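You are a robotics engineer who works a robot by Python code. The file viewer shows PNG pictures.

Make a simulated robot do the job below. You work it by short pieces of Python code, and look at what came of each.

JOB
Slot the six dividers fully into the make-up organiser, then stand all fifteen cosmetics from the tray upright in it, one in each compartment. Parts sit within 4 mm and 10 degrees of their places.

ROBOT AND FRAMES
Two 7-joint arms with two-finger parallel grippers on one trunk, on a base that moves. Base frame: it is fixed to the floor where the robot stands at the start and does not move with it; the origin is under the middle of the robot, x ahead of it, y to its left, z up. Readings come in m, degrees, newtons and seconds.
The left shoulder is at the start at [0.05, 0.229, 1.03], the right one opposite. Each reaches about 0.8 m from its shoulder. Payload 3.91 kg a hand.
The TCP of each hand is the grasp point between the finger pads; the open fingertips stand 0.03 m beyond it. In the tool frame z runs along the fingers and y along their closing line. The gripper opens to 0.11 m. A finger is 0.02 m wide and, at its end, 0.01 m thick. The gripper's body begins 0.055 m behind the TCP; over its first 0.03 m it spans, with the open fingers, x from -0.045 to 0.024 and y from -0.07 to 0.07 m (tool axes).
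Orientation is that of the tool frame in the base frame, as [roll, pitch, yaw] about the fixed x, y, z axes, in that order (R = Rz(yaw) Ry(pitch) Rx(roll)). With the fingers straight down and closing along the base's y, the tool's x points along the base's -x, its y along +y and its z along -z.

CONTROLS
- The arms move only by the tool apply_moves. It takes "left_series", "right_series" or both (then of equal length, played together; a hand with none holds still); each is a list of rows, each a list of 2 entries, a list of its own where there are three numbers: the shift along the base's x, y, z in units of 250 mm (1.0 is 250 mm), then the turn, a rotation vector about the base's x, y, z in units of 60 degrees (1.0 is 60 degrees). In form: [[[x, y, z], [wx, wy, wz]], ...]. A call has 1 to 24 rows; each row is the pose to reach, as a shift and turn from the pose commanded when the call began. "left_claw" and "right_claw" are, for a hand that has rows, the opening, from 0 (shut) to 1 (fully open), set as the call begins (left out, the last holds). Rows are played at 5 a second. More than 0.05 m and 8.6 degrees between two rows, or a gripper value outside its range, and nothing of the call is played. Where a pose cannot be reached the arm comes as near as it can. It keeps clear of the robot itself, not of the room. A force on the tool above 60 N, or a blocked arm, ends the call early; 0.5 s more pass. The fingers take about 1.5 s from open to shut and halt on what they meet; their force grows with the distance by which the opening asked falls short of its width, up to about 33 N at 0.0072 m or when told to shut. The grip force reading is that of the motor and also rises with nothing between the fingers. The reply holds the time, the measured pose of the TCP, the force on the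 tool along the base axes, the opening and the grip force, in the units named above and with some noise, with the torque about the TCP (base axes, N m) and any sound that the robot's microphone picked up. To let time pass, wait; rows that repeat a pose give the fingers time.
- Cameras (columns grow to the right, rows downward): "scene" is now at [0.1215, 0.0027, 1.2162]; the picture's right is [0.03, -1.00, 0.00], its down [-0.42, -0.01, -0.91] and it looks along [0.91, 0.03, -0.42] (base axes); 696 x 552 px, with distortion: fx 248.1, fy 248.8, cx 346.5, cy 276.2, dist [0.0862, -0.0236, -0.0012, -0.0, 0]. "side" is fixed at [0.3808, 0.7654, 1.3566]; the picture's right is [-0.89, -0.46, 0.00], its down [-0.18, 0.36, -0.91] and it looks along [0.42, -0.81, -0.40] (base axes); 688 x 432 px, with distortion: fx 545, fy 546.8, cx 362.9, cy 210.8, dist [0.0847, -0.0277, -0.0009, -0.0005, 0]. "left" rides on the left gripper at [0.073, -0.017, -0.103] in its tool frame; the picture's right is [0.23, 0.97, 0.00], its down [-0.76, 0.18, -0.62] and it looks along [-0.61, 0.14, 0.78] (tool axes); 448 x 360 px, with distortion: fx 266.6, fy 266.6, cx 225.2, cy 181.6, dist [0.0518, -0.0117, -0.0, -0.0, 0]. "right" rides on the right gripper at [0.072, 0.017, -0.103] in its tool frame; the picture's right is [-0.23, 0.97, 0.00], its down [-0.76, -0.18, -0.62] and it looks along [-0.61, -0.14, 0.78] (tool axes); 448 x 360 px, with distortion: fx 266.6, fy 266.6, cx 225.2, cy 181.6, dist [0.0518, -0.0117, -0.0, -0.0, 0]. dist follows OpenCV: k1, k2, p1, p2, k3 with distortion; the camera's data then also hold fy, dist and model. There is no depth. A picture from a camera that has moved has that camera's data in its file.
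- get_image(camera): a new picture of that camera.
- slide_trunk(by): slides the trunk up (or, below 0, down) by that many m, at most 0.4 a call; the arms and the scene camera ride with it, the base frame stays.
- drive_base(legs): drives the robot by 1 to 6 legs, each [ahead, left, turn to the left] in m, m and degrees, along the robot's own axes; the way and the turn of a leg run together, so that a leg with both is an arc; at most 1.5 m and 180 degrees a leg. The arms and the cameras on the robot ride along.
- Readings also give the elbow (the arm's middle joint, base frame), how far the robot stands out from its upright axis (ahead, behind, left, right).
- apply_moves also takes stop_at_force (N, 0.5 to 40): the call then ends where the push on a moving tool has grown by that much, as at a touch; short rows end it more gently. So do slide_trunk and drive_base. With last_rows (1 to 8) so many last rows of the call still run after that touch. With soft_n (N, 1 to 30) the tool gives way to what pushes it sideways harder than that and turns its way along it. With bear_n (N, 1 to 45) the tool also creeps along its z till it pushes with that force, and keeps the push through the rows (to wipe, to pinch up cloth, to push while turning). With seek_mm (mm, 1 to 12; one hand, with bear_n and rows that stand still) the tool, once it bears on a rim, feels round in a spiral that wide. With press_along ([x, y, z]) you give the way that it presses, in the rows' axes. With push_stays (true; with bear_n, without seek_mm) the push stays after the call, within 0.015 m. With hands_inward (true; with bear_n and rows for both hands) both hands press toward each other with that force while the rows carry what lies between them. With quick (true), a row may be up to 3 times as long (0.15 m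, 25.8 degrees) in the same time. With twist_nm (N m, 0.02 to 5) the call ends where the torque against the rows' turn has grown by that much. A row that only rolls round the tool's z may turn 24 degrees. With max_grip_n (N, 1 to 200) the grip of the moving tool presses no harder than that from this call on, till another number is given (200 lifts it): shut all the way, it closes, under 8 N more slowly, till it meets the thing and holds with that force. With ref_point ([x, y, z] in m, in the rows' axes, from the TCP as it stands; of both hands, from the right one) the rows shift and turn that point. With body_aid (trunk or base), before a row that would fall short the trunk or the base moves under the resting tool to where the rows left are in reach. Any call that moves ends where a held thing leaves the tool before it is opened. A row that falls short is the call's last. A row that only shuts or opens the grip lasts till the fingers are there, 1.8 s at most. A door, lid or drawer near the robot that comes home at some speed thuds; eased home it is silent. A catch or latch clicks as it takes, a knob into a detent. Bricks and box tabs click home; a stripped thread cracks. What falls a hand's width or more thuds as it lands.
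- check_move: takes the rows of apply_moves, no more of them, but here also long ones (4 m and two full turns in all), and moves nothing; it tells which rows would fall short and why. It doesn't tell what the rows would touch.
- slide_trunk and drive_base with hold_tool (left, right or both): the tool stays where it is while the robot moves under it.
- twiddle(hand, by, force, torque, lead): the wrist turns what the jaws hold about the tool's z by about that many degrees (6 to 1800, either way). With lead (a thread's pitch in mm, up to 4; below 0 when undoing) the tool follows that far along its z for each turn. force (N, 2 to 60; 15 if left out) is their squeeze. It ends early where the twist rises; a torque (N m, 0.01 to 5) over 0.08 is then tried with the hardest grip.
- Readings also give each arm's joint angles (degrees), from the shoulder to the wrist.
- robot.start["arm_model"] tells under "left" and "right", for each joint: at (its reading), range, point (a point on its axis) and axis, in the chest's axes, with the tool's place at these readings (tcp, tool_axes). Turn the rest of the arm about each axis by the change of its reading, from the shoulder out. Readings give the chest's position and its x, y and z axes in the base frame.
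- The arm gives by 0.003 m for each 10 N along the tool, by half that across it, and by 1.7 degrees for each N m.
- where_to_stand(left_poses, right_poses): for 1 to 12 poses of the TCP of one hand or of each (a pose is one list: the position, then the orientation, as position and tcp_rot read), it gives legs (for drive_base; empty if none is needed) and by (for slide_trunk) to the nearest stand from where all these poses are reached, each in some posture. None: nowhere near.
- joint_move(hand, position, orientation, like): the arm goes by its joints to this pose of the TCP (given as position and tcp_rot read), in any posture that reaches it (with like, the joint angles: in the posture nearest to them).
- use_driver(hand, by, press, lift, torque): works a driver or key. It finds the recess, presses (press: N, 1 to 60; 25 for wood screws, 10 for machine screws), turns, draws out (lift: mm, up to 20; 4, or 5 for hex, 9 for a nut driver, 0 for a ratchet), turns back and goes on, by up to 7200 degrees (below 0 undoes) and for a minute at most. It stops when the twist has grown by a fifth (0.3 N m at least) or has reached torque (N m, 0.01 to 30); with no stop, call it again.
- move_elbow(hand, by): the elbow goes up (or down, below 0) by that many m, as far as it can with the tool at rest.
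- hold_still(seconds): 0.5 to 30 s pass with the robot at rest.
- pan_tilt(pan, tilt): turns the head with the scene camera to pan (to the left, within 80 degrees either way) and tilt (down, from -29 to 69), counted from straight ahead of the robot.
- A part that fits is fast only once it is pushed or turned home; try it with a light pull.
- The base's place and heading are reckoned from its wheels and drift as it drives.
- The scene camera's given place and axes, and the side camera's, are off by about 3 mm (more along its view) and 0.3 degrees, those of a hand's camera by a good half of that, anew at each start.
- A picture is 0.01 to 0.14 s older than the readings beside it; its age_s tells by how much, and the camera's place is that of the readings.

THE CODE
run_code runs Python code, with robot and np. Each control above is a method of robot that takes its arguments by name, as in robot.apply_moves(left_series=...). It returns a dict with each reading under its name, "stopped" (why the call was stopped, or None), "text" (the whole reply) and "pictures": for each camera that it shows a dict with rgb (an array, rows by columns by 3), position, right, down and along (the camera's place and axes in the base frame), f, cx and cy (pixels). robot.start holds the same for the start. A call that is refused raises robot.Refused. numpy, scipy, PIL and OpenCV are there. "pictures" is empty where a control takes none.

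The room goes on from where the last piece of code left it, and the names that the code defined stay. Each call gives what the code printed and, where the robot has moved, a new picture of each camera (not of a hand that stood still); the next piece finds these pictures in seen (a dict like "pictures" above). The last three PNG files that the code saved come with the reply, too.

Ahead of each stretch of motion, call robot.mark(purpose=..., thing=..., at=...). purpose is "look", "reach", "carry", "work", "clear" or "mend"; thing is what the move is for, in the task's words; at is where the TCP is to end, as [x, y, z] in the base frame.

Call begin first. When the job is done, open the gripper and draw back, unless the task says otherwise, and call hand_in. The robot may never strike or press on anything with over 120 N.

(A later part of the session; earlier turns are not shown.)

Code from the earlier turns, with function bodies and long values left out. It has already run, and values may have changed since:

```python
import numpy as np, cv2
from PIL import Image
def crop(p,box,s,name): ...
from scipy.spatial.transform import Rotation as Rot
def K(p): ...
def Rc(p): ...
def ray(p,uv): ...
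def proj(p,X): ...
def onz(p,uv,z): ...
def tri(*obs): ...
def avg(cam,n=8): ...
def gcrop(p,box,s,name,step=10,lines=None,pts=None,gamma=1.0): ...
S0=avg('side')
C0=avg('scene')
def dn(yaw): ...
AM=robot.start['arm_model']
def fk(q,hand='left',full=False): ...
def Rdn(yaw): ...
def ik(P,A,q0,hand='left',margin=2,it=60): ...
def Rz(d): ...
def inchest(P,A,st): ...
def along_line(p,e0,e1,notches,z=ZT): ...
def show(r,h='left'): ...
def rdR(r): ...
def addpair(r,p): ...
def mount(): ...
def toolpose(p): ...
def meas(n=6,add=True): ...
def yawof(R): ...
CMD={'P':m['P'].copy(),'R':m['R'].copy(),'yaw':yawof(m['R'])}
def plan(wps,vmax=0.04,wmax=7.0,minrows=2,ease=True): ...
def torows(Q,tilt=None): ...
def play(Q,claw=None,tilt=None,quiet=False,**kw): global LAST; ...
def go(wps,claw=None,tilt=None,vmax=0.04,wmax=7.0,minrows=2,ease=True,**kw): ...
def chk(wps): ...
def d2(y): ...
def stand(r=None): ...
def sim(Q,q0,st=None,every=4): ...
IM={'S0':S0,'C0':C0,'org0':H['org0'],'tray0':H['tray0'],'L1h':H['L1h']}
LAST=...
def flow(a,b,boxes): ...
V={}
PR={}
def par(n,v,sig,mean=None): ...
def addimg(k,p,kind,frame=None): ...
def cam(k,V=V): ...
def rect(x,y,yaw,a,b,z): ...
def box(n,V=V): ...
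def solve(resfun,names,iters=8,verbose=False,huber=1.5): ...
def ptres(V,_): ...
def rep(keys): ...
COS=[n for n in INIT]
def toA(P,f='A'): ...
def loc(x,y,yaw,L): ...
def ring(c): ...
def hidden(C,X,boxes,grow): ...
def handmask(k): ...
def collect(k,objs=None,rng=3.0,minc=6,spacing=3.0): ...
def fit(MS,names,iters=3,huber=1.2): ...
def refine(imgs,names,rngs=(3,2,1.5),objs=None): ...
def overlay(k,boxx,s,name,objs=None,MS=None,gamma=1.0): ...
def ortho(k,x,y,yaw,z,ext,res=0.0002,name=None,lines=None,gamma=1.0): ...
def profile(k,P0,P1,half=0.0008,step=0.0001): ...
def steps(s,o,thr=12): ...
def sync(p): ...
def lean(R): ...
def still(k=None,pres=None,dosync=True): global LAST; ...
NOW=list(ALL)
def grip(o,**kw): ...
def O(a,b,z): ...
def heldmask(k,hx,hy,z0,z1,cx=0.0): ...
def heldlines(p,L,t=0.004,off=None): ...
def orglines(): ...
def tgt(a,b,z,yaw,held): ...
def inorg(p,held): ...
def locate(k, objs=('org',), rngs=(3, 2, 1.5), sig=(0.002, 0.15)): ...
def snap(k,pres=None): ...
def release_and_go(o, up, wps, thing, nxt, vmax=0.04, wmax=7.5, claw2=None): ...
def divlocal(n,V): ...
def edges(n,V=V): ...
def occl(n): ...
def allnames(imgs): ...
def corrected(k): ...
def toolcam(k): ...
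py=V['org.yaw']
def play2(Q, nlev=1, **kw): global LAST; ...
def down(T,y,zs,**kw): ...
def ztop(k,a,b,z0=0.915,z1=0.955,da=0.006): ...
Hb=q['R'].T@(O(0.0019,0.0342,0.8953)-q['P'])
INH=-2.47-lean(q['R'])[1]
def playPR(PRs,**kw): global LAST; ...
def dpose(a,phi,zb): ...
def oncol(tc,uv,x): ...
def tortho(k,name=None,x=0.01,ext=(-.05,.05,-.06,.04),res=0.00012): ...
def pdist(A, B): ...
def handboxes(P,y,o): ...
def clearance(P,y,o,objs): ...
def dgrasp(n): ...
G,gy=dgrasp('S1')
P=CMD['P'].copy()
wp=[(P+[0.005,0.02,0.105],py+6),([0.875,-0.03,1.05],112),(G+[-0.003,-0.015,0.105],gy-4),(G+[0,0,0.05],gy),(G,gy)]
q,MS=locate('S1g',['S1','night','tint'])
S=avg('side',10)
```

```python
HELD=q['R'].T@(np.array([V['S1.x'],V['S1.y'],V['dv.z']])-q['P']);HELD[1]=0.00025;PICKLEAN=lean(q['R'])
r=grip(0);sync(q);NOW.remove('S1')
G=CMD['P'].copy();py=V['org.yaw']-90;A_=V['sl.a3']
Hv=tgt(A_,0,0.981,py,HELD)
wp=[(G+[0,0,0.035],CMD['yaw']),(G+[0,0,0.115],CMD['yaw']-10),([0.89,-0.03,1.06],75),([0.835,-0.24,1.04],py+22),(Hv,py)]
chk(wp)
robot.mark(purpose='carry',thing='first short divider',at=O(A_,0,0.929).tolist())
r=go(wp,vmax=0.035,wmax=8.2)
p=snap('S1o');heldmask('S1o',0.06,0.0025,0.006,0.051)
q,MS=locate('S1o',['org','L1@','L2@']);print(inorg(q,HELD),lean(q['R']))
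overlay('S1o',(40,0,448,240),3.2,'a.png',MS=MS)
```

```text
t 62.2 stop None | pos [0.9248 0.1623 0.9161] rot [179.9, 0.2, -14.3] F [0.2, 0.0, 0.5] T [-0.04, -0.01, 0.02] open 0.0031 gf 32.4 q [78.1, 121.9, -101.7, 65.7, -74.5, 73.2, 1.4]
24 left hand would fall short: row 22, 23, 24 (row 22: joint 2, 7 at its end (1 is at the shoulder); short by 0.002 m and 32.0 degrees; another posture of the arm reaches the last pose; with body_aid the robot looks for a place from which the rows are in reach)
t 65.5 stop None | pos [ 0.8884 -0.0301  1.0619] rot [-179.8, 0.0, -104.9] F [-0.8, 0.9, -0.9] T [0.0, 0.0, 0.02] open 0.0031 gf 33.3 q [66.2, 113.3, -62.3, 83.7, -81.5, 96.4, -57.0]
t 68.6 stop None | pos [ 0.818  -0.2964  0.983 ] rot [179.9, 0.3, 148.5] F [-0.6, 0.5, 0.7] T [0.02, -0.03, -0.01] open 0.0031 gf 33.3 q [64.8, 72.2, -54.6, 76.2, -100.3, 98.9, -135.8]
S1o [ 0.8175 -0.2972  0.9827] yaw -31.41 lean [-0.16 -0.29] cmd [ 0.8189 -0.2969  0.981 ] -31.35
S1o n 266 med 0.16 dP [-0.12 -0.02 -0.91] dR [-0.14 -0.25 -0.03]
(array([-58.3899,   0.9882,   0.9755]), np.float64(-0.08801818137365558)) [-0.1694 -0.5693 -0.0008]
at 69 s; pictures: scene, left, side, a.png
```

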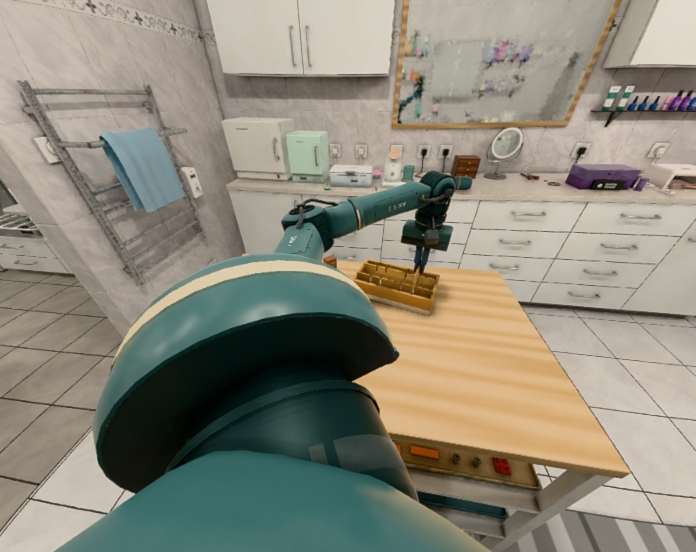

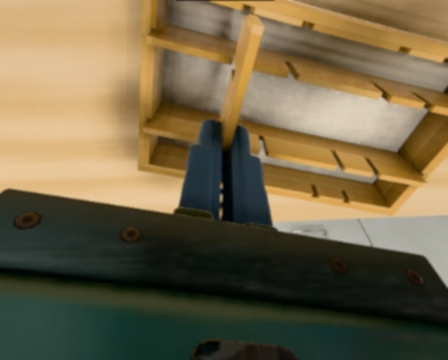

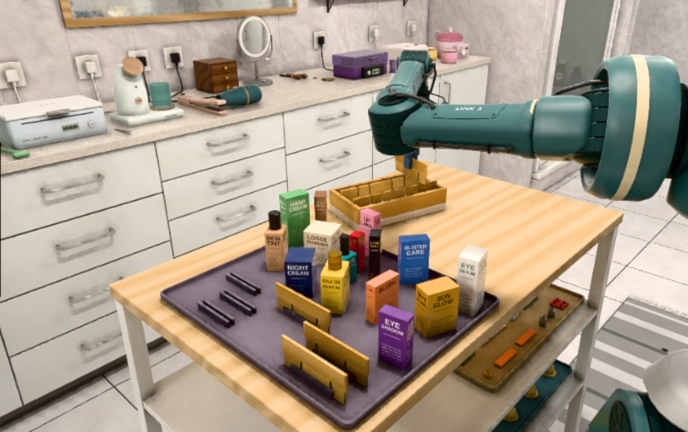

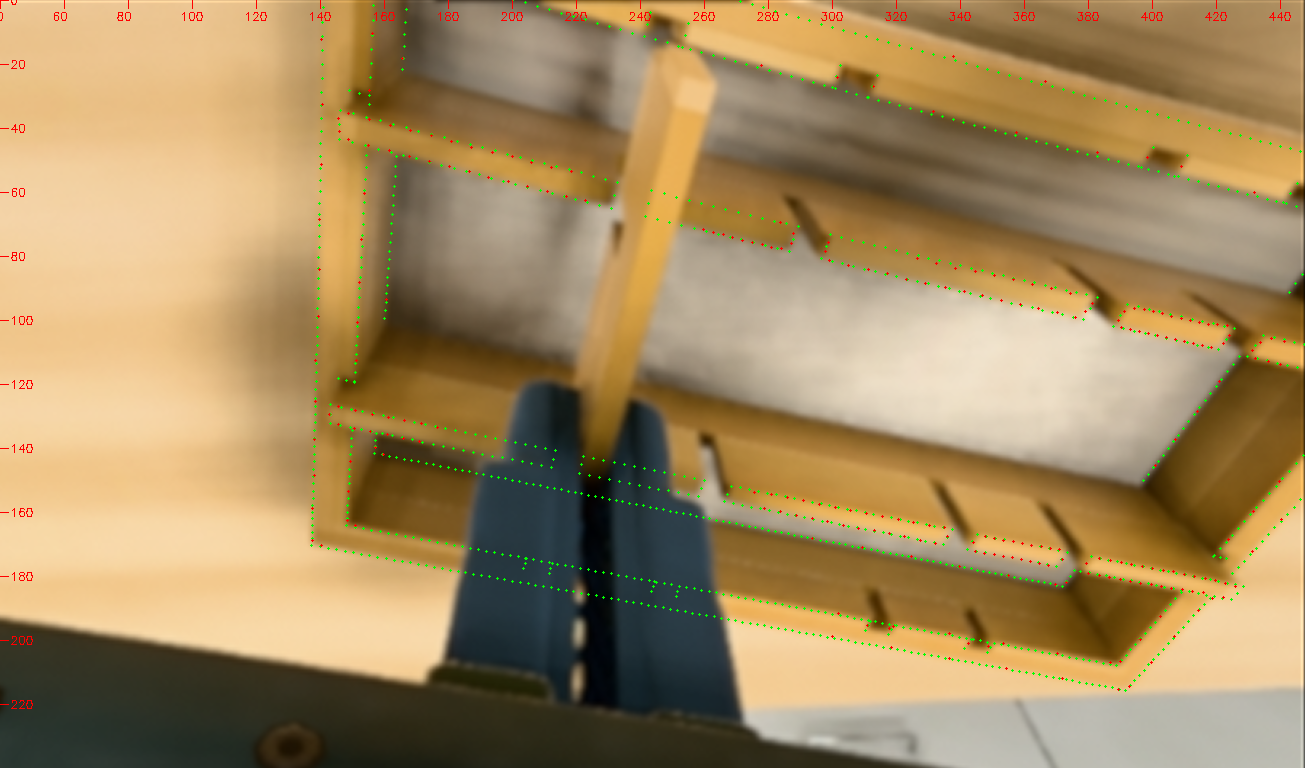

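```python
IMGS=['S0','C0','org0','tray0','L1h','L1g','L1o','L1p','L1s','L2g','L2o','L2t','S1g','S1o']
def resetpri():
    for k in IM:
        if IM[k]['kind']=='hand':
            for i in range(6): PR['%s_c%d'%(k,i)]=(0,0.0007 if i<3 else np.radians(0.07))
resetpri();V['tint.yaw']=-65
sd,MS=refine(IMGS,allnames(IMGS),rngs=(2.5,1.5))
rep(['he','A','dv','sl','org.','L1@','L2@','S1.','S1o_','L2t_','tint'])
def heldinfo(k,z):
    tc=toolcam(k);ys=[]
    for x in(0.05,0.04,0.03,0.02):
        s,o=profile(tc,[x,-.008,z],[x,.008,z],half=0.002);print(' y',x,[(round(float(a-.008)*1000,2),int(b)) for a,b in steps(s,o,5)])
    s,o=profile(tc,[0.05,0.0,z],[0.068,0.0,z]);print(' x',[(round(float(a+.05)*1000,2),int(b)) for a,b in steps(s,o,4)])
q=corrected('S1g');HELD=q['R'].T@(np.array([V['S1.x'],V['S1.y'],V['dv.z']])-q['P']);print(HELD,lean(q['R']))
heldinfo('S1g',HELD[2]);heldinfo('S1o',HELD[2])
q=corrected('S1o');print(inorg(q,HELD),lean(q['R']))
```

```text
n 2895 median px 0.15947075758182763
he ['0.0018', '-0.0005', '-0.0003', '0.0000', '0.0009', '-0.0010']
A ['-0.0004', '0.0034', '0.0095']
dv ['0.9086', '0.0043', '0.2163', '0.1198', '0.0064', '0.9231']
sl ['0.0654', '0.0364', '-0.0234', '-0.0573', '0.0211', '-0.0342']
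org. ['0.8491', '-0.2478', '58.6579', '0.2269', '0.1300', '0.9129', '0.0081', '0.8784', '0.0067']
L1@ ['-0.0213', '-0.0004']
L2@ ['0.0338', '-0.0003']
S1. ['0.9249', '0.1610', '165.5804']
S1o_ ['-0.0002', '-0.0001', '0.0008', '-0.0005', '-0.0003', '0.0001']
L2t_ ['0.0006', '0.0002', '-0.0004', '0.0000', '0.0005', '-0.0006']
tint ['0.9118', '0.0777', '-67.5831', '0.0328', '0.0325', '0.9384']
[-0.0001  0.0008  0.006 ] [-0.1054 -0.1529 -0.0001]
 y 0.05 [(-7.6, -10), (-5.2, 66), (-1.0, 24), (3.2, -111), (4.7, 7), (6.5, 5)]
 y 0.04 [(-7.4, -20), (-6.0, -9), (-4.8, 24), (-3.5, 54), (-0.9, 11), (3.2, -106), (4.8, 6)]
 y 0.03 [(-7.4, -25), (-6.2, -8), (-4.6, 47), (-0.7, 6), (3.1, -94)]
 y 0.02 [(-7.5, -25), (-4.9, 36), (-3.0, 34), (-1.1, -13), (3.1, -71), (7.4, 13)]
 x [(56.8, 21), (59.7, -30), (62.0, -27), (63.2, 7), (65.1, 5), (66.9, -77)]
 y 0.05 [(-5.8, 38), (-1.8, 22), (2.1, -44)]
 y 0.04 [(-7.1, 9), (-5.4, -35), (-4.1, 22), (-1.7, 9), (2.2, 8)]
 y 0.03 [(-7.5, 5), (-3.7, -5), (-2.2, -8), (2.1, 14)]
 y 0.02 [(-4.2, 20), (2.2, -39), (4.2, 12), (7.2, 11)]
 x [(56.9, 25), (59.9, -22), (61.6, -38), (62.8, 69), (64.5, -14), (66.9, -91)]
(array([-57.9744,   0.5069,   0.976 ]), np.float64(-0.07900745020904765)) [-0.1512 -0.3157 -0.0004]
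at 69 s; pictures: none, as the robot has not moved
```

```python
HELD=np.array([-0.0001,0.0002,0.006]);PL=np.array([0,-0.15,0])
Hb=HELD+[0,0,0.044]
def spose(a,b,zb,yaw,held,pl):
    R=Rdn(yaw)@Rot.from_rotvec(pl,degrees=True).as_matrix();return O(a,b,zb)-R@held,R
ORGM=lambda:[n for n in NOW if n=='org' or n.endswith('@')]
sync(q);py=V['org.yaw']-90;A_=-0.0575
r=playPR([spose(A_,0,z,py,Hb,PL) for z in(0.928,0.924,0.919,0.914,0.909,0.9035)],stop_at_force=6)
p=snap('S1p');heldmask('S1p',0.06,0.0025,0.006,0.051)
q,MS=locate('S1p',ORGM(),sig=(0.002,0.1));print(inorg(q,Hb),lean(q['R']))
```

```text
t 70.3 stop None | pos [ 0.8185 -0.2957  0.9548] rot [-179.9, -0.2, 148.5] F [-0.3, -0.4, -0.4] T [0.02, -0.05, 0.01] open 0.0031 gf 33.2 q [61.6, 72.2, -55.4, 75.4, -99.8, 95.0, -136.4]
S1p [ 0.8193 -0.2955  0.9557] yaw -31.41 lean [0.15 0.23] cmd [ 0.8189 -0.2969  0.9535] -31.42
S1p n 248 med 0.20 dP [ 0.35 -1.34 -0.71] dR [ 0.   -0.15 -0.01]
(array([-57.0954,  -0.4157,   0.905 ]), np.float64(-0.0740162955579109)) [ 0.0692  0.1068 -0.0001]
at 70 s; pictures: scene, left, side
```

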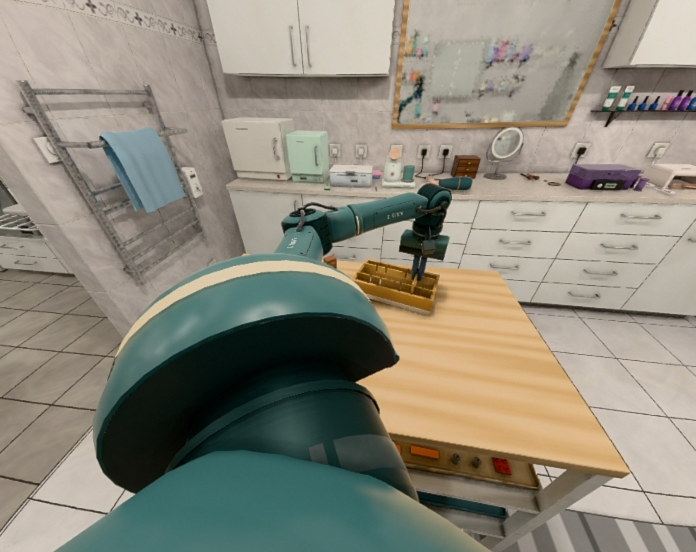

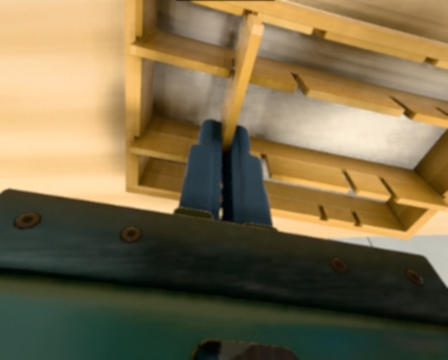

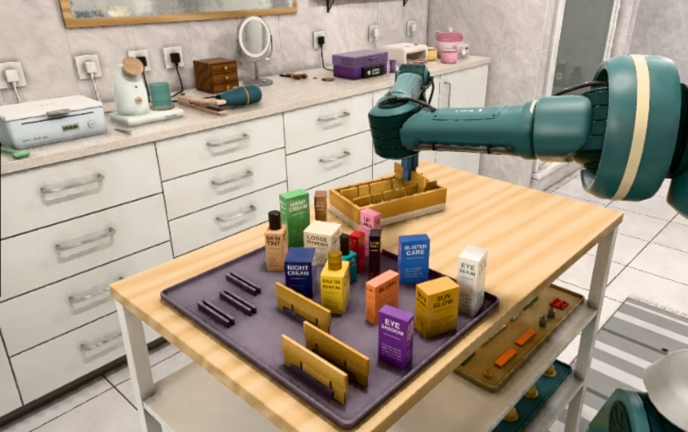

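```python
sync(q)
r=playPR([spose(-0.0573,-0.0001,z,py,Hb,PL) for z in np.arange(0.9025,0.873,-0.0035)],stop_at_force=8)
p=snap('S1s');heldmask('S1s',0.06,0.0025,0.006,0.051)
q,MS=locate('S1s',ORGM(),sig=(0.002,0.1));print(inorg(q,Hb),lean(q['R']))
heldinfo('S1s',HELD[2])
gcrop(avg('side'),(320,150,460,235),9,'b.png')
```

```text
t 72.9 stop stopped in row 9 (left hand): the force on the tool changed by as much as was asked; the commanded pose now lies on the row's line, as far along as the tool got | pos [ 0.8192 -0.2953  0.9297] rot [-179.8, 0.3, 148.6] F [0.9, 0.1, 2.1] T [0.01, -0.01, 0.0] open 0.0031 gf 33.0 q [58.7, 72.0, -56.2, 75.3, -99.9, 91.0, -136.2]
S1s [ 0.819  -0.2964  0.9288] yaw -31.25 lean [ 0.12 -0.16] cmd [ 0.8191 -0.2968  0.9297] -31.42
S1s n 196 med 0.22 dP [ 0.31 -1.01  0.96] dR [-0.02 -0.02  0.01]
(array([-57.7516,  -0.6469,   0.8798]), np.float64(0.09522046151690233)) [ 0.1298 -0.1899  0.0002]
 y 0.05 [(-7.5, -11), (-5.6, 45), (-1.9, 33), (2.1, -29)]
 y 0.04 [(-2.1, 81), (2.1, -56), (4.1, 8)]
 y 0.03 [(-5.6, 30), (-3.2, -7), (-1.8, 13), (2.1, -34), (4.0, 5)]
 y 0.02 [(-4.5, 13), (-2.7, 13), (2.2, -32), (4.4, 15), (7.4, 12)]
 x [(57.0, 26), (60.0, -68), (61.5, 46), (63.8, 5), (65.4, -4), (66.9, -85)]
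at 73 s; pictures: scene, left, side, b.png
```

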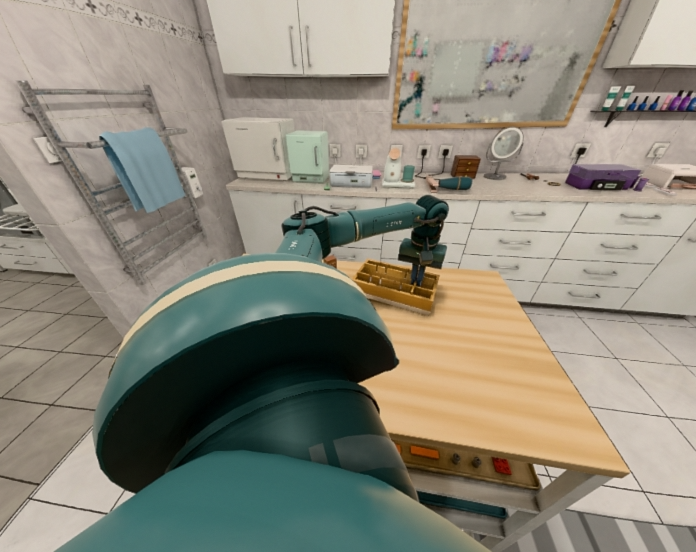

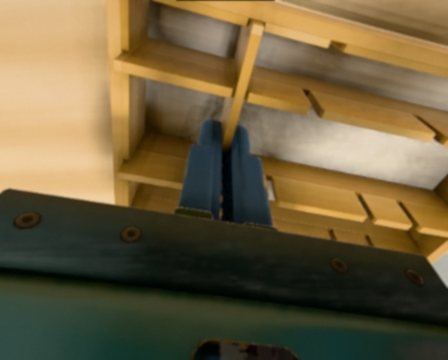

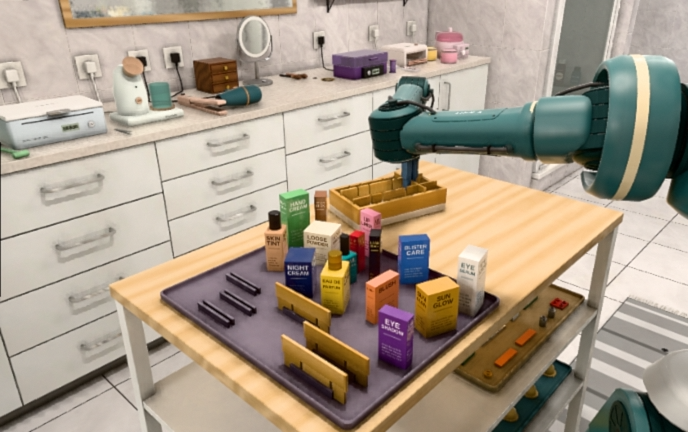

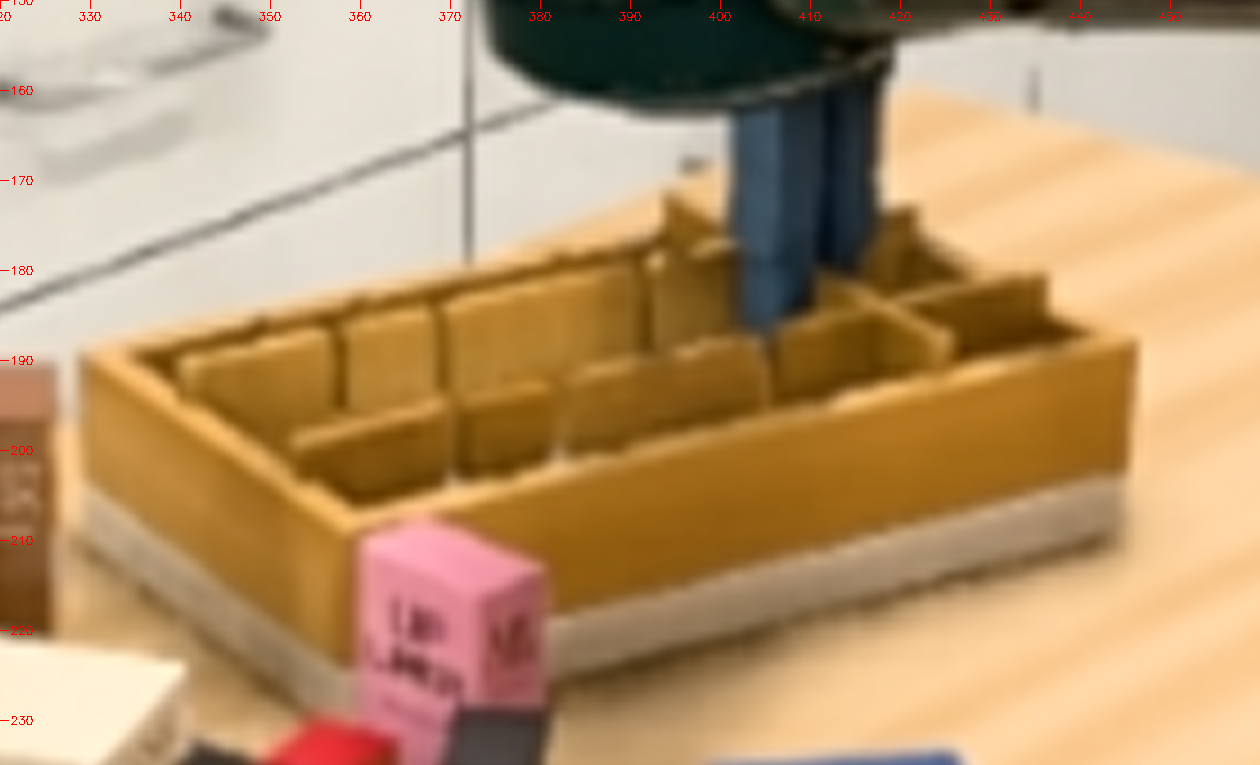

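```python
def traycheck(S=None):
    S=S or avg('side');c=cam('S0')
    ns=[n for n in COS if n in NOW];f=flow(S0,S,[proj(c,[V[n+'.x'],V[n+'.y'],V[n+'.z']-0.006]) for n in ns])
    print({n:np.round(x,1).tolist() for n,x in zip(ns,f)})
traycheck()
par('S1@.c',-0.0575,.0006);NOW.append('S1@')
sync(q);P=CMD['P'].copy()
for n in('S2','S3','S4'):
    G,gy=dgrasp(n);print(n,G,gy)
    wp=[(P+[0,0,0.04],py),(P+[0.005,0.02,0.105],py+15),([0.82,0.0,1.05],80),(G+[0.02,-0.02,0.11],gy-10),(G+[0,0,0.05],gy),(G,gy)]
    sim(plan(wp),LAST['left_joint angles'],every=8)
```

```text
{'hand': [-0.10000000149011612, -0.0], 'brown': [-0.10000000149011612, -0.10000000149011612], 'pink': [-0.5, -0.699999988079071], 'powder': [-0.20000000298023224, 0.0], 'tint': [-0.20000000298023224, 0.0], 'night': [-0.10000000149011612, 0.0], 'red': [-0.20000000298023224, -0.20000000298023224], 'black': [0.4000000059604645, 0.20000000298023224], 'blister': [-0.10000000149011612, -1.0], 'serum': [-0.20000000298023224, 0.20000000298023224], 'sun': [0.20000000298023224, 0.10000000149011612], 'blush': [0.4000000059604645, -0.10000000149011612], 'shadow': [-0.0, 0.0], 'parfum': [-0.10000000149011612, 0.10000000149011612], 'nail': [-0.10000000149011612, 0.0]}
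S2 [0.7813 0.2014 0.9166] 165.99988438972665
7 [ 0.824 -0.213  1.043 11.438] [ 64.  88. -51.  87. -92. 103. -95.] elbow [0.722 0.062 1.165] err 0.0000
15 [ 0.821 -0.039  1.05  66.043] [ 64. 122. -65. 102. -76.  90. -56.] elbow [0.646 0.205 1.237] err 0.0000
23 [  0.815   0.101   1.045 120.648] [ 66. 141. -77. 102. -72.  84. -22.] elbow [0.564 0.265 1.262] err 0.0000
31 [  0.781   0.201   0.932 166.   ] [ 123.  146.  -88.   94. -117.  114.    3.] elbow [0.544 0.259 1.03 ] err 0.0343
32 [  0.781   0.201   0.917 166.   ] [ 126.  146.  -89.   93. -120.  114.    2.] elbow [0.546 0.252 1.02 ] err 0.0385
S3 [0.6849 0.2674 0.9166] 166.00404350624186
7 [ 0.824 -0.215  1.043 11.417] [ 65.  88. -51.  87. -92. 104. -95.] elbow [0.723 0.059 1.164] err 0.0000
15 [ 0.821 -0.044  1.05  65.999] [ 64. 121. -65. 102. -77.  90. -55.] elbow [0.649 0.202 1.236] err 0.0000
23 [  0.774   0.139   1.045 120.582] [ 95. 146. -76. 109. -89. 107. -22.] elbow [0.533 0.297 1.149] err 0.0001
31 [  0.685   0.267   0.932 166.004] [ 112.  146.  -86.   83. -110.  114.   -5.] elbow [0.538 0.28  1.072] err 0.1258
32 [  0.685   0.267   0.917 166.004] [ 115.  146.  -87.   81. -113.  114.   -7.] elbow [0.54  0.275 1.06 ] err 0.1278
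S4 [0.6932 0.3018 0.9166] 165.76305457207627
7 [ 0.824 -0.217  1.043 11.359] [ 65.  87. -51.  86. -92. 104. -95.] elbow [0.723 0.058 1.163] err 0.0000
15 [ 0.821 -0.047  1.05  65.881] [ 64. 121. -64. 102. -77.  90. -55.] elbow [0.651 0.201 1.235] err 0.0000
23 [  0.778   0.158   1.045 120.403] [100. 146. -76. 106. -93. 112. -26.] elbow [0.534 0.295 1.125] err 0.0002
31 [  0.693   0.302   0.932 165.763] [ 118.  146.  -79.   70. -121.  114.  -22.] elbow [0.54  0.272 1.054] err 0.1168
32 [  0.693   0.302   0.917 165.763] [ 123.  146.  -77.   68. -128.  114.  -26.] elbow [0.543 0.262 1.034] err 0.1173
at 73 s; pictures: none, as the robot has not moved
```

```python
for n in('S2','S3','S4'):
    G,gy=dgrasp(n);gy=145
    wp=[(P+[0,0,0.04],py),(P+[0.005,0.02,0.105],py+15),([0.82,0.0,1.05],70),(G+[0.02,-0.02,0.11],gy-10),(G+[0,0,0.05],gy),(G,gy)]
    print(n,end=' ');chk(wp)
# postures that reach S4 from here
st=stand();G,gy=dgrasp('S4');rng=np.random.default_rng(0);rg=np.array(AM['left']['range'])
for n in('S2','S3','S4'):
  G,gy=dgrasp(n);sols=[]
  for i in range(40):
    pp,aa=inchest(G,Rdn(gy),st);qq,e=ik(pp,aa,rng.uniform(rg[:,0],rg[:,1]),margin=0.5)
    if e<1e-3: sols.append(np.r_[np.round(qq),np.round(Rz(st[2])@fk(qq,full=True)[2][3]+[st[0],st[1],st[3]],2)])
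  print(n);print(np.array(sorted(sols,key=lambda s:s[2]))[:10])
```

```text
S2 24 left hand would fall short: row 22, 23, 24 (row 22: joint 2, 6 at its end (1 is at the shoulder); short by 0.005 m and 1.0 degrees; another posture of the arm reaches the last pose; with body_aid the robot looks for a place from which the rows are in reach)
S3 24 left hand would fall short: row 19, 20, 21, 22, 23, 24 (row 19: joint 2, 6 at its end (1 is at the shoulder); short by 0.059 m and 13.0 degrees; another posture of the arm reaches the last pose; with body_aid the robot looks for a place from which the rows are in reach)
S4 24 left hand would fall short: row 18, 19, 20, 21, 22, 23, 24 (row 18: joint 2, 6 at its end (1 is at the shoulder); short by 0.005 m and 1.0 degrees; another posture of the arm reaches the last pose; with body_aid the robot looks for a place from which the rows are in reach)
S2
[[  38.    139.   -110.    102.    138.    -37.    171.      0.59    0.2     1.34]
 [  14.    133.   -109.    102.     -0.     30.    -41.      0.63    0.12    1.36]
 [  64.    146.   -107.    102.    -72.     57.      8.      0.54    0.28    1.27]
 [  64.    146.   -107.    102.    -72.     56.      8.      0.54    0.28    1.27]
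 [  -3.    130.   -106.    102.   -152.    -33.    116.      0.66    0.07    1.35]
 [ 170.     52.     76.    102.   -141.    -36.    109.      0.67    0.05    1.34]
 [ 154.     54.     80.    102.   -125.    -43.     98.      0.69    0.01    1.32]
 [ 148.     54.     82.    102.     60.     46.    -85.      0.69   -0.      1.31]
 [ -65.     25.     87.    102.   -111.    102.      6.      0.5     0.29    1.05]
 [ -65.     25.     87.    102.   -111.    102.      6.      0.5     0.29    1.05]]
S3
[[  19.    138.   -128.    111.   -162.    -25.    107.      0.61    0.15    1.37]
 [  32.    146.   -127.    111.    -21.     25.    -40.      0.56    0.2     1.37]
 [  32.    146.   -127.    111.    160.    -25.    139.      0.56    0.2     1.37]
 [  32.    146.   -127.    111.    -21.     25.    -40.      0.56    0.2     1.37]
 [  32.    146.   -127.    111.    159.    -25.    140.      0.56    0.2     1.37]
 [  32.    146.   -127.    111.    159.    -25.    140.      0.56    0.2     1.37]
 [  32.    146.   -127.    111.    -21.     25.    -40.      0.56    0.2     1.37]
 [  32.    146.   -127.    111.    161.    -25.    138.      0.56    0.19    1.37]
 [  32.    146.   -127.    111.    -21.     25.    -40.      0.56    0.2     1.37]
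 [  32.    146.   -127.    111.    -21.     25.    -40.      0.56    0.2     1.37]]
S4
[[  28.    140.   -132.    104.      4.     29.    -64.      0.59    0.18    1.36]
 [  -3.    122.   -131.    104.     59.     44.   -105.      0.68    0.09    1.31]
 [  37.    146.   -130.    104.    -20.     30.    -44.      0.55    0.21    1.36]
 [  37.    146.   -130.    104.    -21.     30.    -44.      0.55    0.21    1.36]
 [  37.    146.   -130.    104.    -21.     30.    -44.      0.55    0.21    1.36]
 [  -6.    120.   -130.    104.   -118.    -46.     74.      0.68    0.08    1.31]
 [  37.    146.   -130.    104.    -21.     30.    -44.      0.55    0.21    1.36]
 [ -13.    118.   -127.    104.   -113.    -50.     71.      0.69    0.07    1.29]
 [ -55.    109.   -104.    104.    -96.    -68.     66.      0.72    0.02    1.22]
 [ -65.    109.    -96.    104.     87.     72.   -115.      0.72    0.02    1.2 ]]
at 73 s; pictures: scene, side
```

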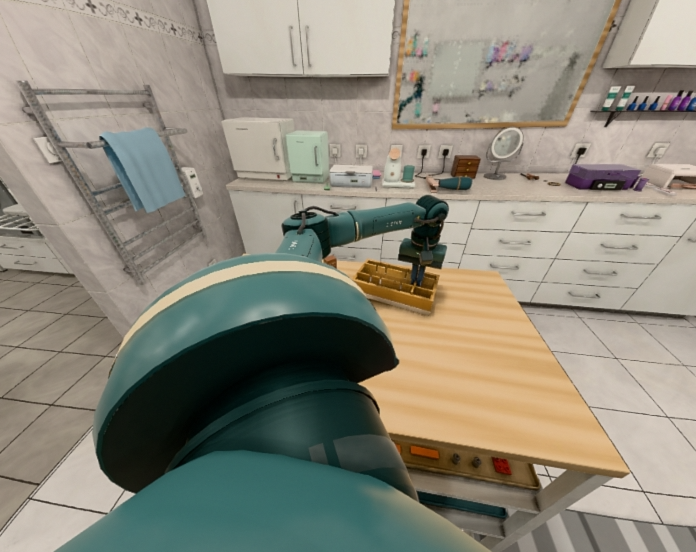

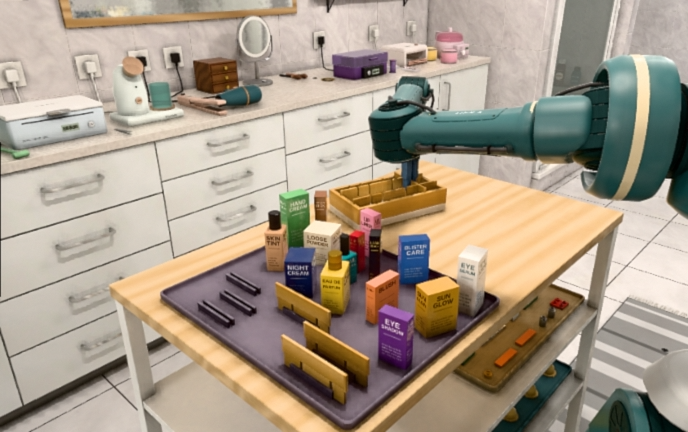

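```python
U=np.array([0.965,-0.262,0]);Vv=np.array([0.262,0.965,0])
def simh(Q,q0,st,hand):
    q=np.array(q0,float);worst=0;zel=9;rg=np.array(AM[hand]['range']);mg=np.full(7,999.)
    for w in Q:
        p_,a_=inchest(w[:3],Rdn(w[3]),st);q,e=ik(p_,a_,q,hand,margin=0.5);worst=max(worst,e)
        el=Rz(st[2])@fk(q,hand,True)[2][3]+[st[0],st[1],st[3]];zel=min(zel,el[2]);mg=np.minimum(mg,np.minimum(q-rg[:,0],rg[:,1]-q))
    return q,worst,zel,mg
def line(ws):
    out=[]
    for a,b in zip(ws[:-1],ws[1:]):
        a=np.array(a,float);b=np.array(b,float);n=int(max(np.linalg.norm(b[:3]-a[:3])/0.05,abs(b[3]-a[3])/10))+1
        out+=[a+(b-a)*t for t in np.linspace(0,1,n+1)[1:]]
    return out
for h,vs,zc in[(45,-0.03,1.158),(45,-0.03,1.23),(30,-0.01,1.2),(60,-0.03,1.2)]:
    off=Rz(h)@[0.05,-0.229,0];ub=0.178;B=ub*U+(vs-off@Vv)*Vv;st=(B[0],B[1],h,zc)
    print('stand',np.round(st,3),'shoulder',B+off)
    q0=np.array(LAST['right_joint angles']);P0_=Rz(h)@fk(q0,'right')[0]+[B[0],B[1],zc]
    w=np.r_[P0_,h];yy=10
    for n in['S4','S2','serum','shadow','sun','tint','hand','brown','pink']:
        z=V.get(n+'.z',0.905)+0.012;X=[V[n+'.x'],V[n+'.y']];Xo=O(-0.085,-0.04,0)[:2] if n in('serum','tint') else O(0.085,-0.04,0)[:2]
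        q1,e1,z1,m1=simh(line([w,np.r_[X,1.07,yy],np.r_[X,z,yy]]),q0,st,'right')
        q2,e2,z2,m2=simh(line([np.r_[X,z,yy],np.r_[X,z+.12,yy],np.r_[Xo,z+.12,yy],np.r_[Xo,z+.01,yy]]),q1,st,'right')
        print('%7s'%n,np.round(q1),'%.3f'%e1,'->',np.round(q2),'%.3f'%e2,'elbow z %.2f'%min(z1,z2),'margin',np.round(np.minimum(m1,m2)))
        q0=q2;w=np.r_[Xo,z+.01,yy];q0=simh(line([w,np.r_[Xo,1.07,yy]]),q0,st,'right')[0];w=np.r_[Xo,1.07,yy]
```

```text
stand [ 0.182 -0.008 45.     1.158] shoulder [ 0.3797 -0.1342  0.    ]
     S4 [  92.   21. -105.   64.  -82.   78. -104.] 0.000 -> [  99.   79. -111.   58.  -82.   81. -167.] 0.000 elbow z 1.16 margin [46. 43. 36. 55. 74.  4.  5.]
     S2 [  93.   38. -105.   69.  -83.   78. -115.] 0.000 -> [  98.   79. -110.   58.  -82.   81. -167.] 0.000 elbow z 1.16 margin [55. 60. 37. 55. 74. 12.  5.]
  serum [ 108.   68. -108.  138.  -87.   84.  -76.] 0.000 -> [  86.  108.  -85.   79.  -90.   91. -172.] 0.017 elbow z 1.15 margin [45. 39. 39.  6. 70.  0.  0.]
 shadow [  74.   37.  -72.  100. -101.  101.  -84.] 0.000 -> [  69.   79.  -64.   59.  -96.   93. -167.] 0.000 elbow z 1.09 margin [84. 41. 75. 30. 57.  2.  2.]
    sun [ 68.  53. -69. 122. -99. 100. -79.] 0.000 -> [  66.   79.  -60.   59.  -97.   93. -167.] 0.000 elbow z 1.09 margin [87. 64. 78. 22. 56.  2.  2.]
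   tint [  75.   44.  -58.   48. -112.   98. -146.] 0.000 -> [  88.  108.  -90.   80.  -90.   88. -172.] 0.016 elbow z 1.11 margin [81. 39. 57. 41. 50.  1.  0.]
   hand [  76.   55.  -57.   52. -110.  101. -152.] 0.000 -> [  77.   79.  -67.   58.  -97.   97. -167.] 0.000 elbow z 1.12 margin [75. 47. 80. 41. 49.  0.  1.]
  brown [  74.   68.  -66.   66.  -99.   96. -149.] 0.000 -> [  75.   80.  -67.   59.  -96.   95. -167.] 0.000 elbow z 1.13 margin [78. 67. 80. 51. 56.  2.  2.]
   pink [  70.   81.  -68.  101.  -93.   92. -125.] 0.000 -> [  72.   80.  -65.   59.  -97.   94. -167.] 0.000 elbow z 1.14 margin [81. 66. 79. 43. 56.  2.  2.]
stand [ 0.182 -0.008 45.     1.23 ] shoulder [ 0.3797 -0.1342  0.    ]
     S4 [  85.   19. -107.   59.  -85.   72. -105.] 0.000 -> [  87.   76. -113.   54.  -75.   69. -170.] 0.000 elbow z 1.20 margin [46. 42. 34. 52. 78.  5.  2.]
     S2 [  86.   35. -108.   64.  -84.   70. -117.] 0.000 -> [  88.   75. -113.   54.  -75.   69. -170.] 0.000 elbow z 1.21 margin [62. 58. 34. 52. 77. 23.  2.]
  serum [  98.   66. -115.  136. -100.   76.  -74.] 0.000 -> [  92.  107. -102.   79.  -90.   80. -172.] 0.014 elbow z 1.18 margin [52. 36. 32.  6. 64.  5.  0.]
 shadow [  77.   38.  -88.   98. -101.   85.  -84.] 0.000 -> [  74.   78.  -85.   56.  -87.   79. -168.] 0.000 elbow z 1.17 margin [82. 39. 59. 27. 63. 17.  4.]
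    sun [  74.   54.  -89.  119. -104.   84.  -79.] 0.000 -> [  73.   78.  -85.   56.  -86.   79. -168.] 0.000 elbow z 1.18 margin [83. 61. 58. 22. 60. 18.  4.]
   tint [  77.   45.  -81.   45.  -96.   83. -146.] 0.000 -> [  95.  106. -108.   78.  -90.   77. -172.] 0.013 elbow z 1.18 margin [75. 39. 39. 43. 67. 18.  0.]
   hand [  78.   57.  -80.   51.  -95.   86. -151.] 0.000 -> [  78.   80.  -84.   58.  -89.   84. -167.] 0.000 elbow z 1.20 margin [78. 45. 63. 48. 67. 14.  3.]
  brown [  76.   68.  -83.   64.  -92.   82. -149.] 0.000 -> [  77.   79.  -85.   57.  -87.   81. -167.] 0.000 elbow z 1.20 margin [80. 67. 62. 55. 68. 16.  5.]
   pink [  76.   80.  -88.  100.  -94.   79. -125.] 0.000 -> [  76.   79.  -85.   57.  -87.   81. -167.] 0.000 elbow z 1.21 margin [81. 63. 59. 43. 69. 17.  5.]
stand [ 0.202  0.065 30.     1.2  ] shoulder [ 0.3599 -0.1081  0.    ]
     S4 [  89.   10. -107.   65.  -84.   74. -106.] 0.000 -> [  78.   62.  -87.   50.  -90.   80. -172.] 0.011 elbow z 1.17 margin [46. 33. 40. 48. 74.  5.  0.]
     S2 [  84.   26.  -97.   67.  -91.   79. -119.] 0.000 -> [  78.   62.  -87.   50.  -90.   80. -172.] 0.011 elbow z 1.17 margin [70. 49. 50. 48. 73. 19.  0.]
  serum [  91.   60. -100.  137.  -96.   83.  -83.] 0.000 -> [  46.   91.  -52.   76.  -90.   83. -172.] 0.038 elbow z 1.20 margin [43. 53. 35.  6. 68.  9.  0.]
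 shadow [  65.   26.  -70.  102. -110.  102.  -90.] 0.003 -> [  83.   63.  -89.   51.  -90.   84. -172.] 0.010 elbow z 1.09 margin [69. 46. 53. 29. 54.  0.  0.]
    sun [  89.   45. -101.  122.  -97.   81.  -83.] 0.000 -> [  83.   63.  -89.   51.  -90.   84. -172.] 0.010 elbow z 1.18 margin [68. 68. 46. 21. 67. 18.  0.]
   tint [  86.   31.  -94.   41.  -88.   83. -150.] 0.000 -> [  46.   91.  -56.   75.  -90.   80. -172.] 0.037 elbow z 1.18 margin [47. 54. 31. 39. 69. 15.  0.]
   hand [  95.   41. -110.   44.  -75.   81. -158.] 0.015 -> [  88.   64.  -90.   51.  -90.   87. -172.] 0.013 elbow z 1.19 margin [52. 61. 36. 38. 73. 16.  0.]
  brown [  88.   54.  -95.   59.  -87.   84. -155.] 0.000 -> [  86.   64.  -90.   51.  -90.   86. -172.] 0.011 elbow z 1.19 margin [67. 76. 52. 48. 74. 16.  0.]
   pink [  90.   68.  -98.   97.  -91.   82. -131.] 0.000 -> [  85.   64.  -89.   51.  -90.   85. -172.] 0.011 elbow z 1.19 margin [68. 78. 49. 46. 73. 16.  0.]
stand [ 0.167 -0.066 60.     1.2  ] shoulder [ 0.3899 -0.1369  0.    ]
     S4 [  88.   35. -106.   63.  -84.   74. -102.] 0.000 -> [ 104.   95. -119.   61.  -83.   76. -165.] 0.000 elbow z 1.19 margin [46. 49. 28. 54. 67.  4.  7.]
     S2 [  89.   52. -106.   69.  -84.   74. -114.] 0.000 -> [ 103.   95. -119.   61.  -83.   76. -165.] 0.000 elbow z 1.19 margin [56. 49. 28. 59. 67. 12.  7.]
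  serum [ 102.   81. -112.  138.  -96.   82.  -73.] 0.000 -> [  90.  124.  -95.   81.  -90.   85. -172.] 0.009 elbow z 1.16 margin [49. 23. 35.  5. 66.  0.  0.]
 shadow [ 77.  52. -83. 100. -99.  88. -82.] 0.000 -> [  78.   96.  -90.   62.  -83.   80. -165.] 0.000 elbow z 1.16 margin [81. 23. 57. 26. 65. 13.  7.]
    sun [  74.   68.  -84.  122. -100.   86.  -76.] 0.000 -> [  77.   96.  -90.   62.  -83.   79. -165.] 0.000 elbow z 1.17 margin [82. 46. 57. 21. 64. 14.  7.]
   tint [  74.   62.  -74.   51.  -97.   87. -142.] 0.000 -> [  91.  123.  -99.   81.  -90.   82. -172.] 0.009 elbow z 1.16 margin [79. 23. 48. 49. 63. 13.  0.]
   hand [  76.   74.  -75.   56.  -94.   89. -148.] 0.000 -> [  82.   97.  -87.   63.  -87.   86. -164.] 0.000 elbow z 1.18 margin [78. 29. 60. 51. 62.  7.  5.]
  brown [  77.   85.  -83.   69.  -89.   84. -146.] 0.000 -> [  82.   97.  -90.   63.  -85.   83. -164.] 0.000 elbow z 1.19 margin [80. 50. 57. 59. 65. 10.  7.]
   pink [  80.   96.  -90.  103.  -91.   81. -123.] 0.000 -> [  81.   97.  -91.   63.  -85.   82. -164.] 0.000 elbow z 1.20 margin [80. 47. 56. 40. 66. 11.  7.]
at 73 s; pictures: none, as the robot has not moved
```

```python
P=CMD['P'].copy();y=CMD['yaw']
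park=np.array([0.47,-0.34,1.22])
wp=[(P+[0,0,0.05],y),(P+[-0.06,-0.01,0.16],y-8),(park,-70)]
chk(wp)
robot.mark(purpose='clear',thing='first short divider',at=park.tolist())
Q=np.vstack([np.r_[P,y],plan(wp,vmax=0.04)])
r=play(Q,claw=0.02);print(r['left_elbow'],r['stands out'])
S=avg('side',10);gcrop(S,(320,150,460,235),9,'b.png');traycheck(S)
Image.fromarray(np.hstack([gcrop(S0,(345,195,435,290),7,None),gcrop(S,(345,195,435,290),7,None)])).save('a.png')
```

```text
14 every row is in reach
t 76.6 stop None | pos [ 0.4705 -0.3396  1.2211] rot [179.8, -0.1, 109.6] F [-0.6, -0.5, -0.2] T [0.02, 0.01, 0.0] open 0.0201 gf 0.0 q [130.3, 42.1, -97.5, 97.7, -57.4, 105.5, -117.4]
[0.654, -0.12, 1.3186] [0.45, 0.295, 0.487, 0.448]
{'hand': [-0.10000000149011612, 0.0], 'brown': [-0.10000000149011612, 0.0], 'pink': [-0.20000000298023224, -0.30000001192092896], 'powder': [-0.10000000149011612, 0.0], 'tint': [-0.10000000149011612, 0.10000000149011612], 'night': [-0.10000000149011612, 0.0], 'red': [-0.20000000298023224, 0.0], 'black': [-0.10000000149011612, 0.0], 'blister': [-0.10000000149011612, -0.0], 'serum': [-0.20000000298023224, 0.10000000149011612], 'sun': [-0.0, 0.0], 'blush': [-0.0, 0.10000000149011612], 'shadow': [-0.0, 0.0], 'parfum': [-0.10000000149011612, 0.10000000149011612], 'nail': [-0.0, 0.0]}
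at 77 s; pictures: scene, left, side, b.png, a.png
```

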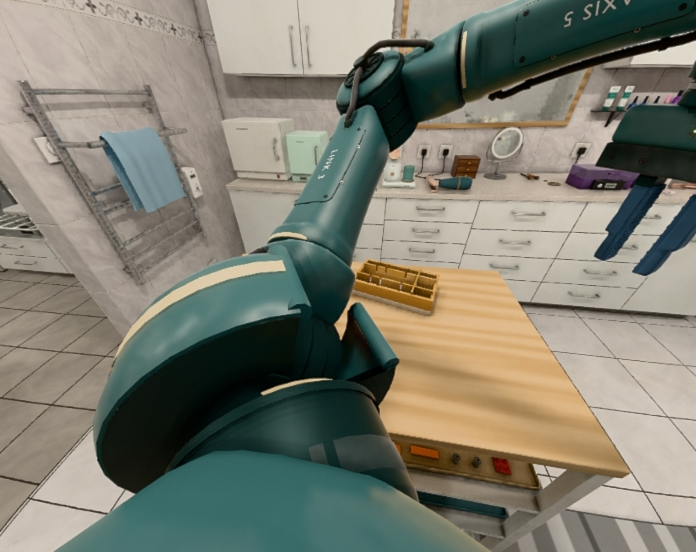

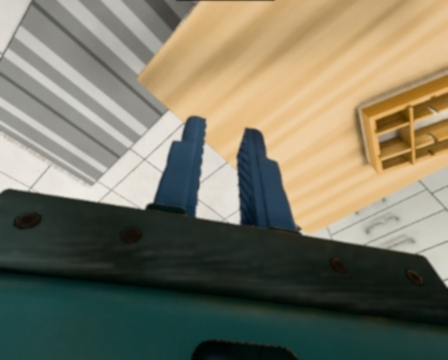

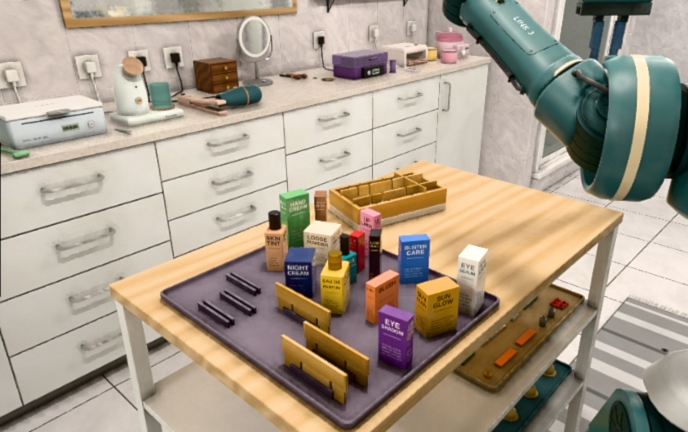

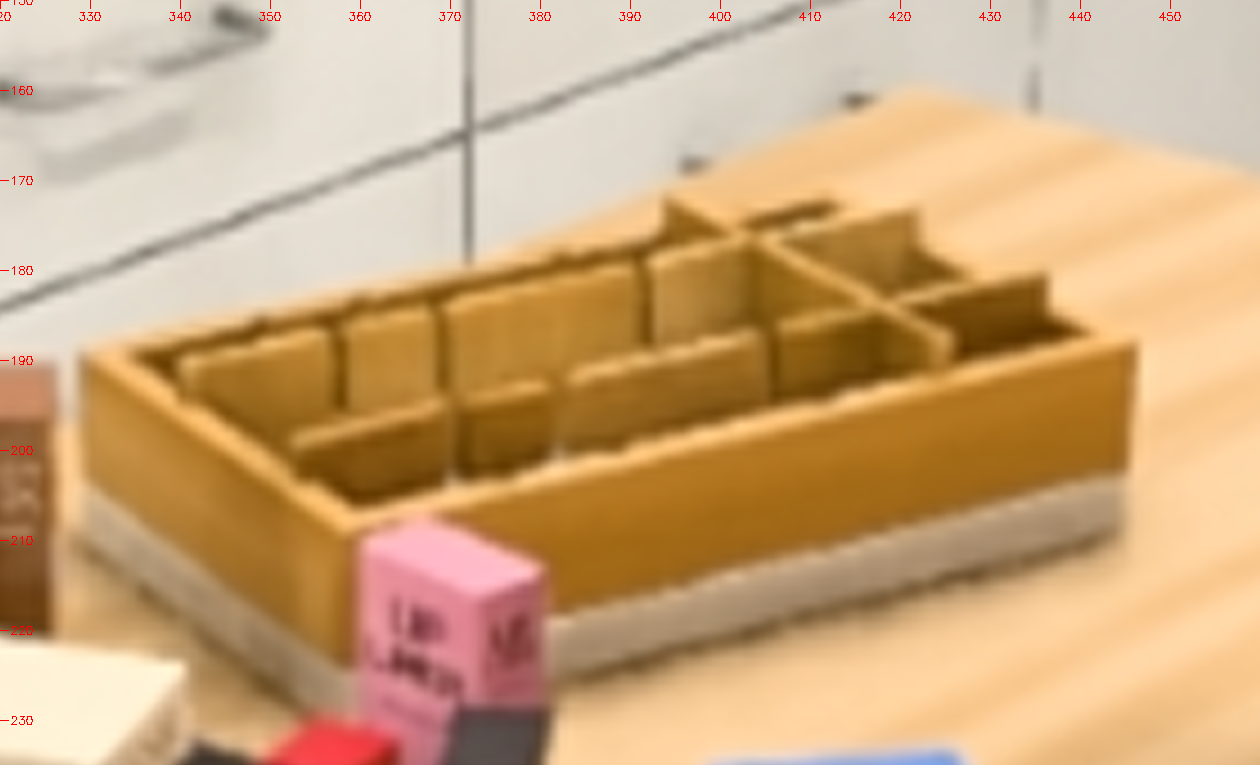

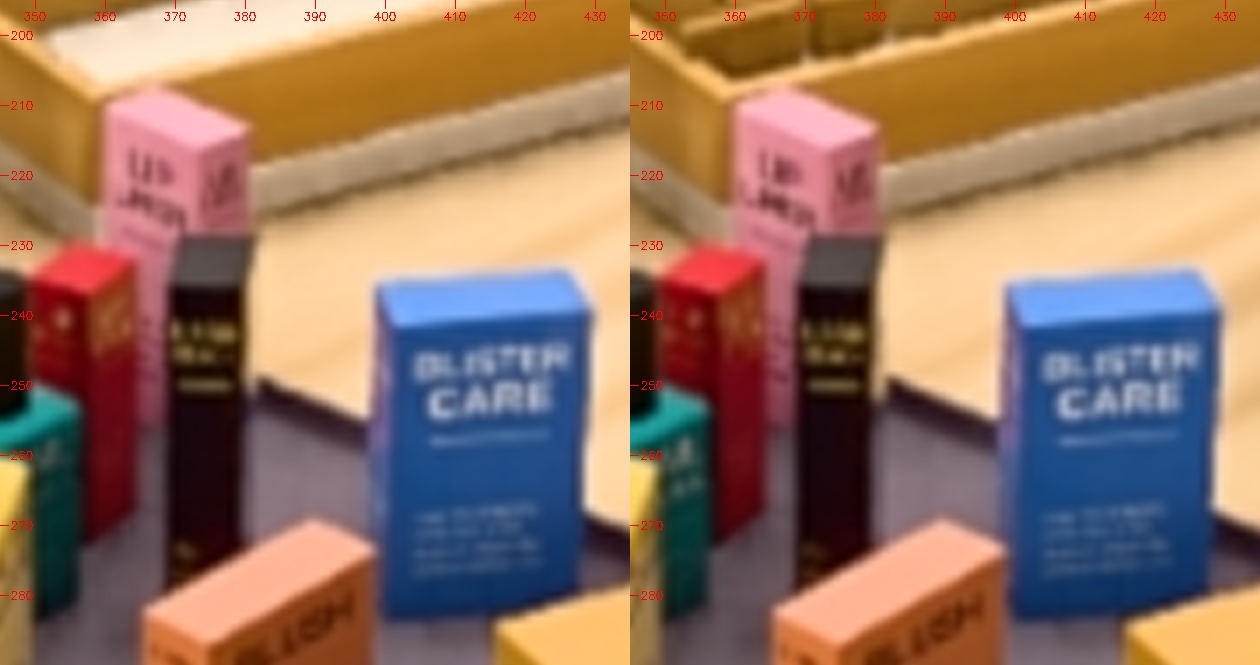

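```python
robot.mark(purpose='reach',thing='second short divider',at=[0.78,0.20,0.917])
r=robot.slide_trunk(by=0.045)
r=robot.drive_base(legs=[[-0.045,-0.078,0],[0,0,120.1],[0.037,-0.0825,0]]);print(r['text'])
r=robot.pan_tilt(pan=-40,tilt=35);LAST=r;print(r['right_position'],r['right_tcp_rot'])
```

```text
time: 85.6
left_position: [0.3343, 0.4076, 1.2638]
left_tcp_rot: [-179.8, -0.1, -130.8]
left_wrist_force: [0.3, 0.5, 0.3]
left_ft_torque: [-0.05, 0.01, -0.01]
left_opening: 0.0201
left_gripper_force: 0.0
left_joint angles: [130.5, 42.3, -97.9, 97.9, -57.2, 105.0, -117.4]
left_elbow: [0.0512, 0.4567, 1.3671]
right_position: [0.5605, 0.1602, 1.3213]
right_tcp_rot: [-180.0, 0.0, -135.5]
right_wrist_force: [-0.1, -0.8, 0.0]
right_ft_torque: [-0.01, 0.0, 0.02]
right_opening: 0.11
right_gripper_force: 0.0
right_joint angles: [127.5, 33.4, -84.3, 89.5, -56.3, 114.6, -114.7]
right_elbow: [0.6345, -0.0948, 1.378]
trunk travel left (down, up): [-0.431, 0.072]
robot x, y, heading: [0.1779, -0.0097, 44.4]
stands out: [0.45, 0.295, 0.489, 0.447]
chest position: [0.1795, -0.0092, 1.2106]
chest axes: [[0.7124, 0.7018, 0.0001], [-0.7018, 0.7124, -0.0002], [-0.0002, 0.0001, 1.0]]
head pan, tilt: [68.0, 35.1]
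[0.5609, 0.16, 1.3213] [-180.0, 0.0, -135.5]
at 88 s; pictures: scene, right, left, side
```

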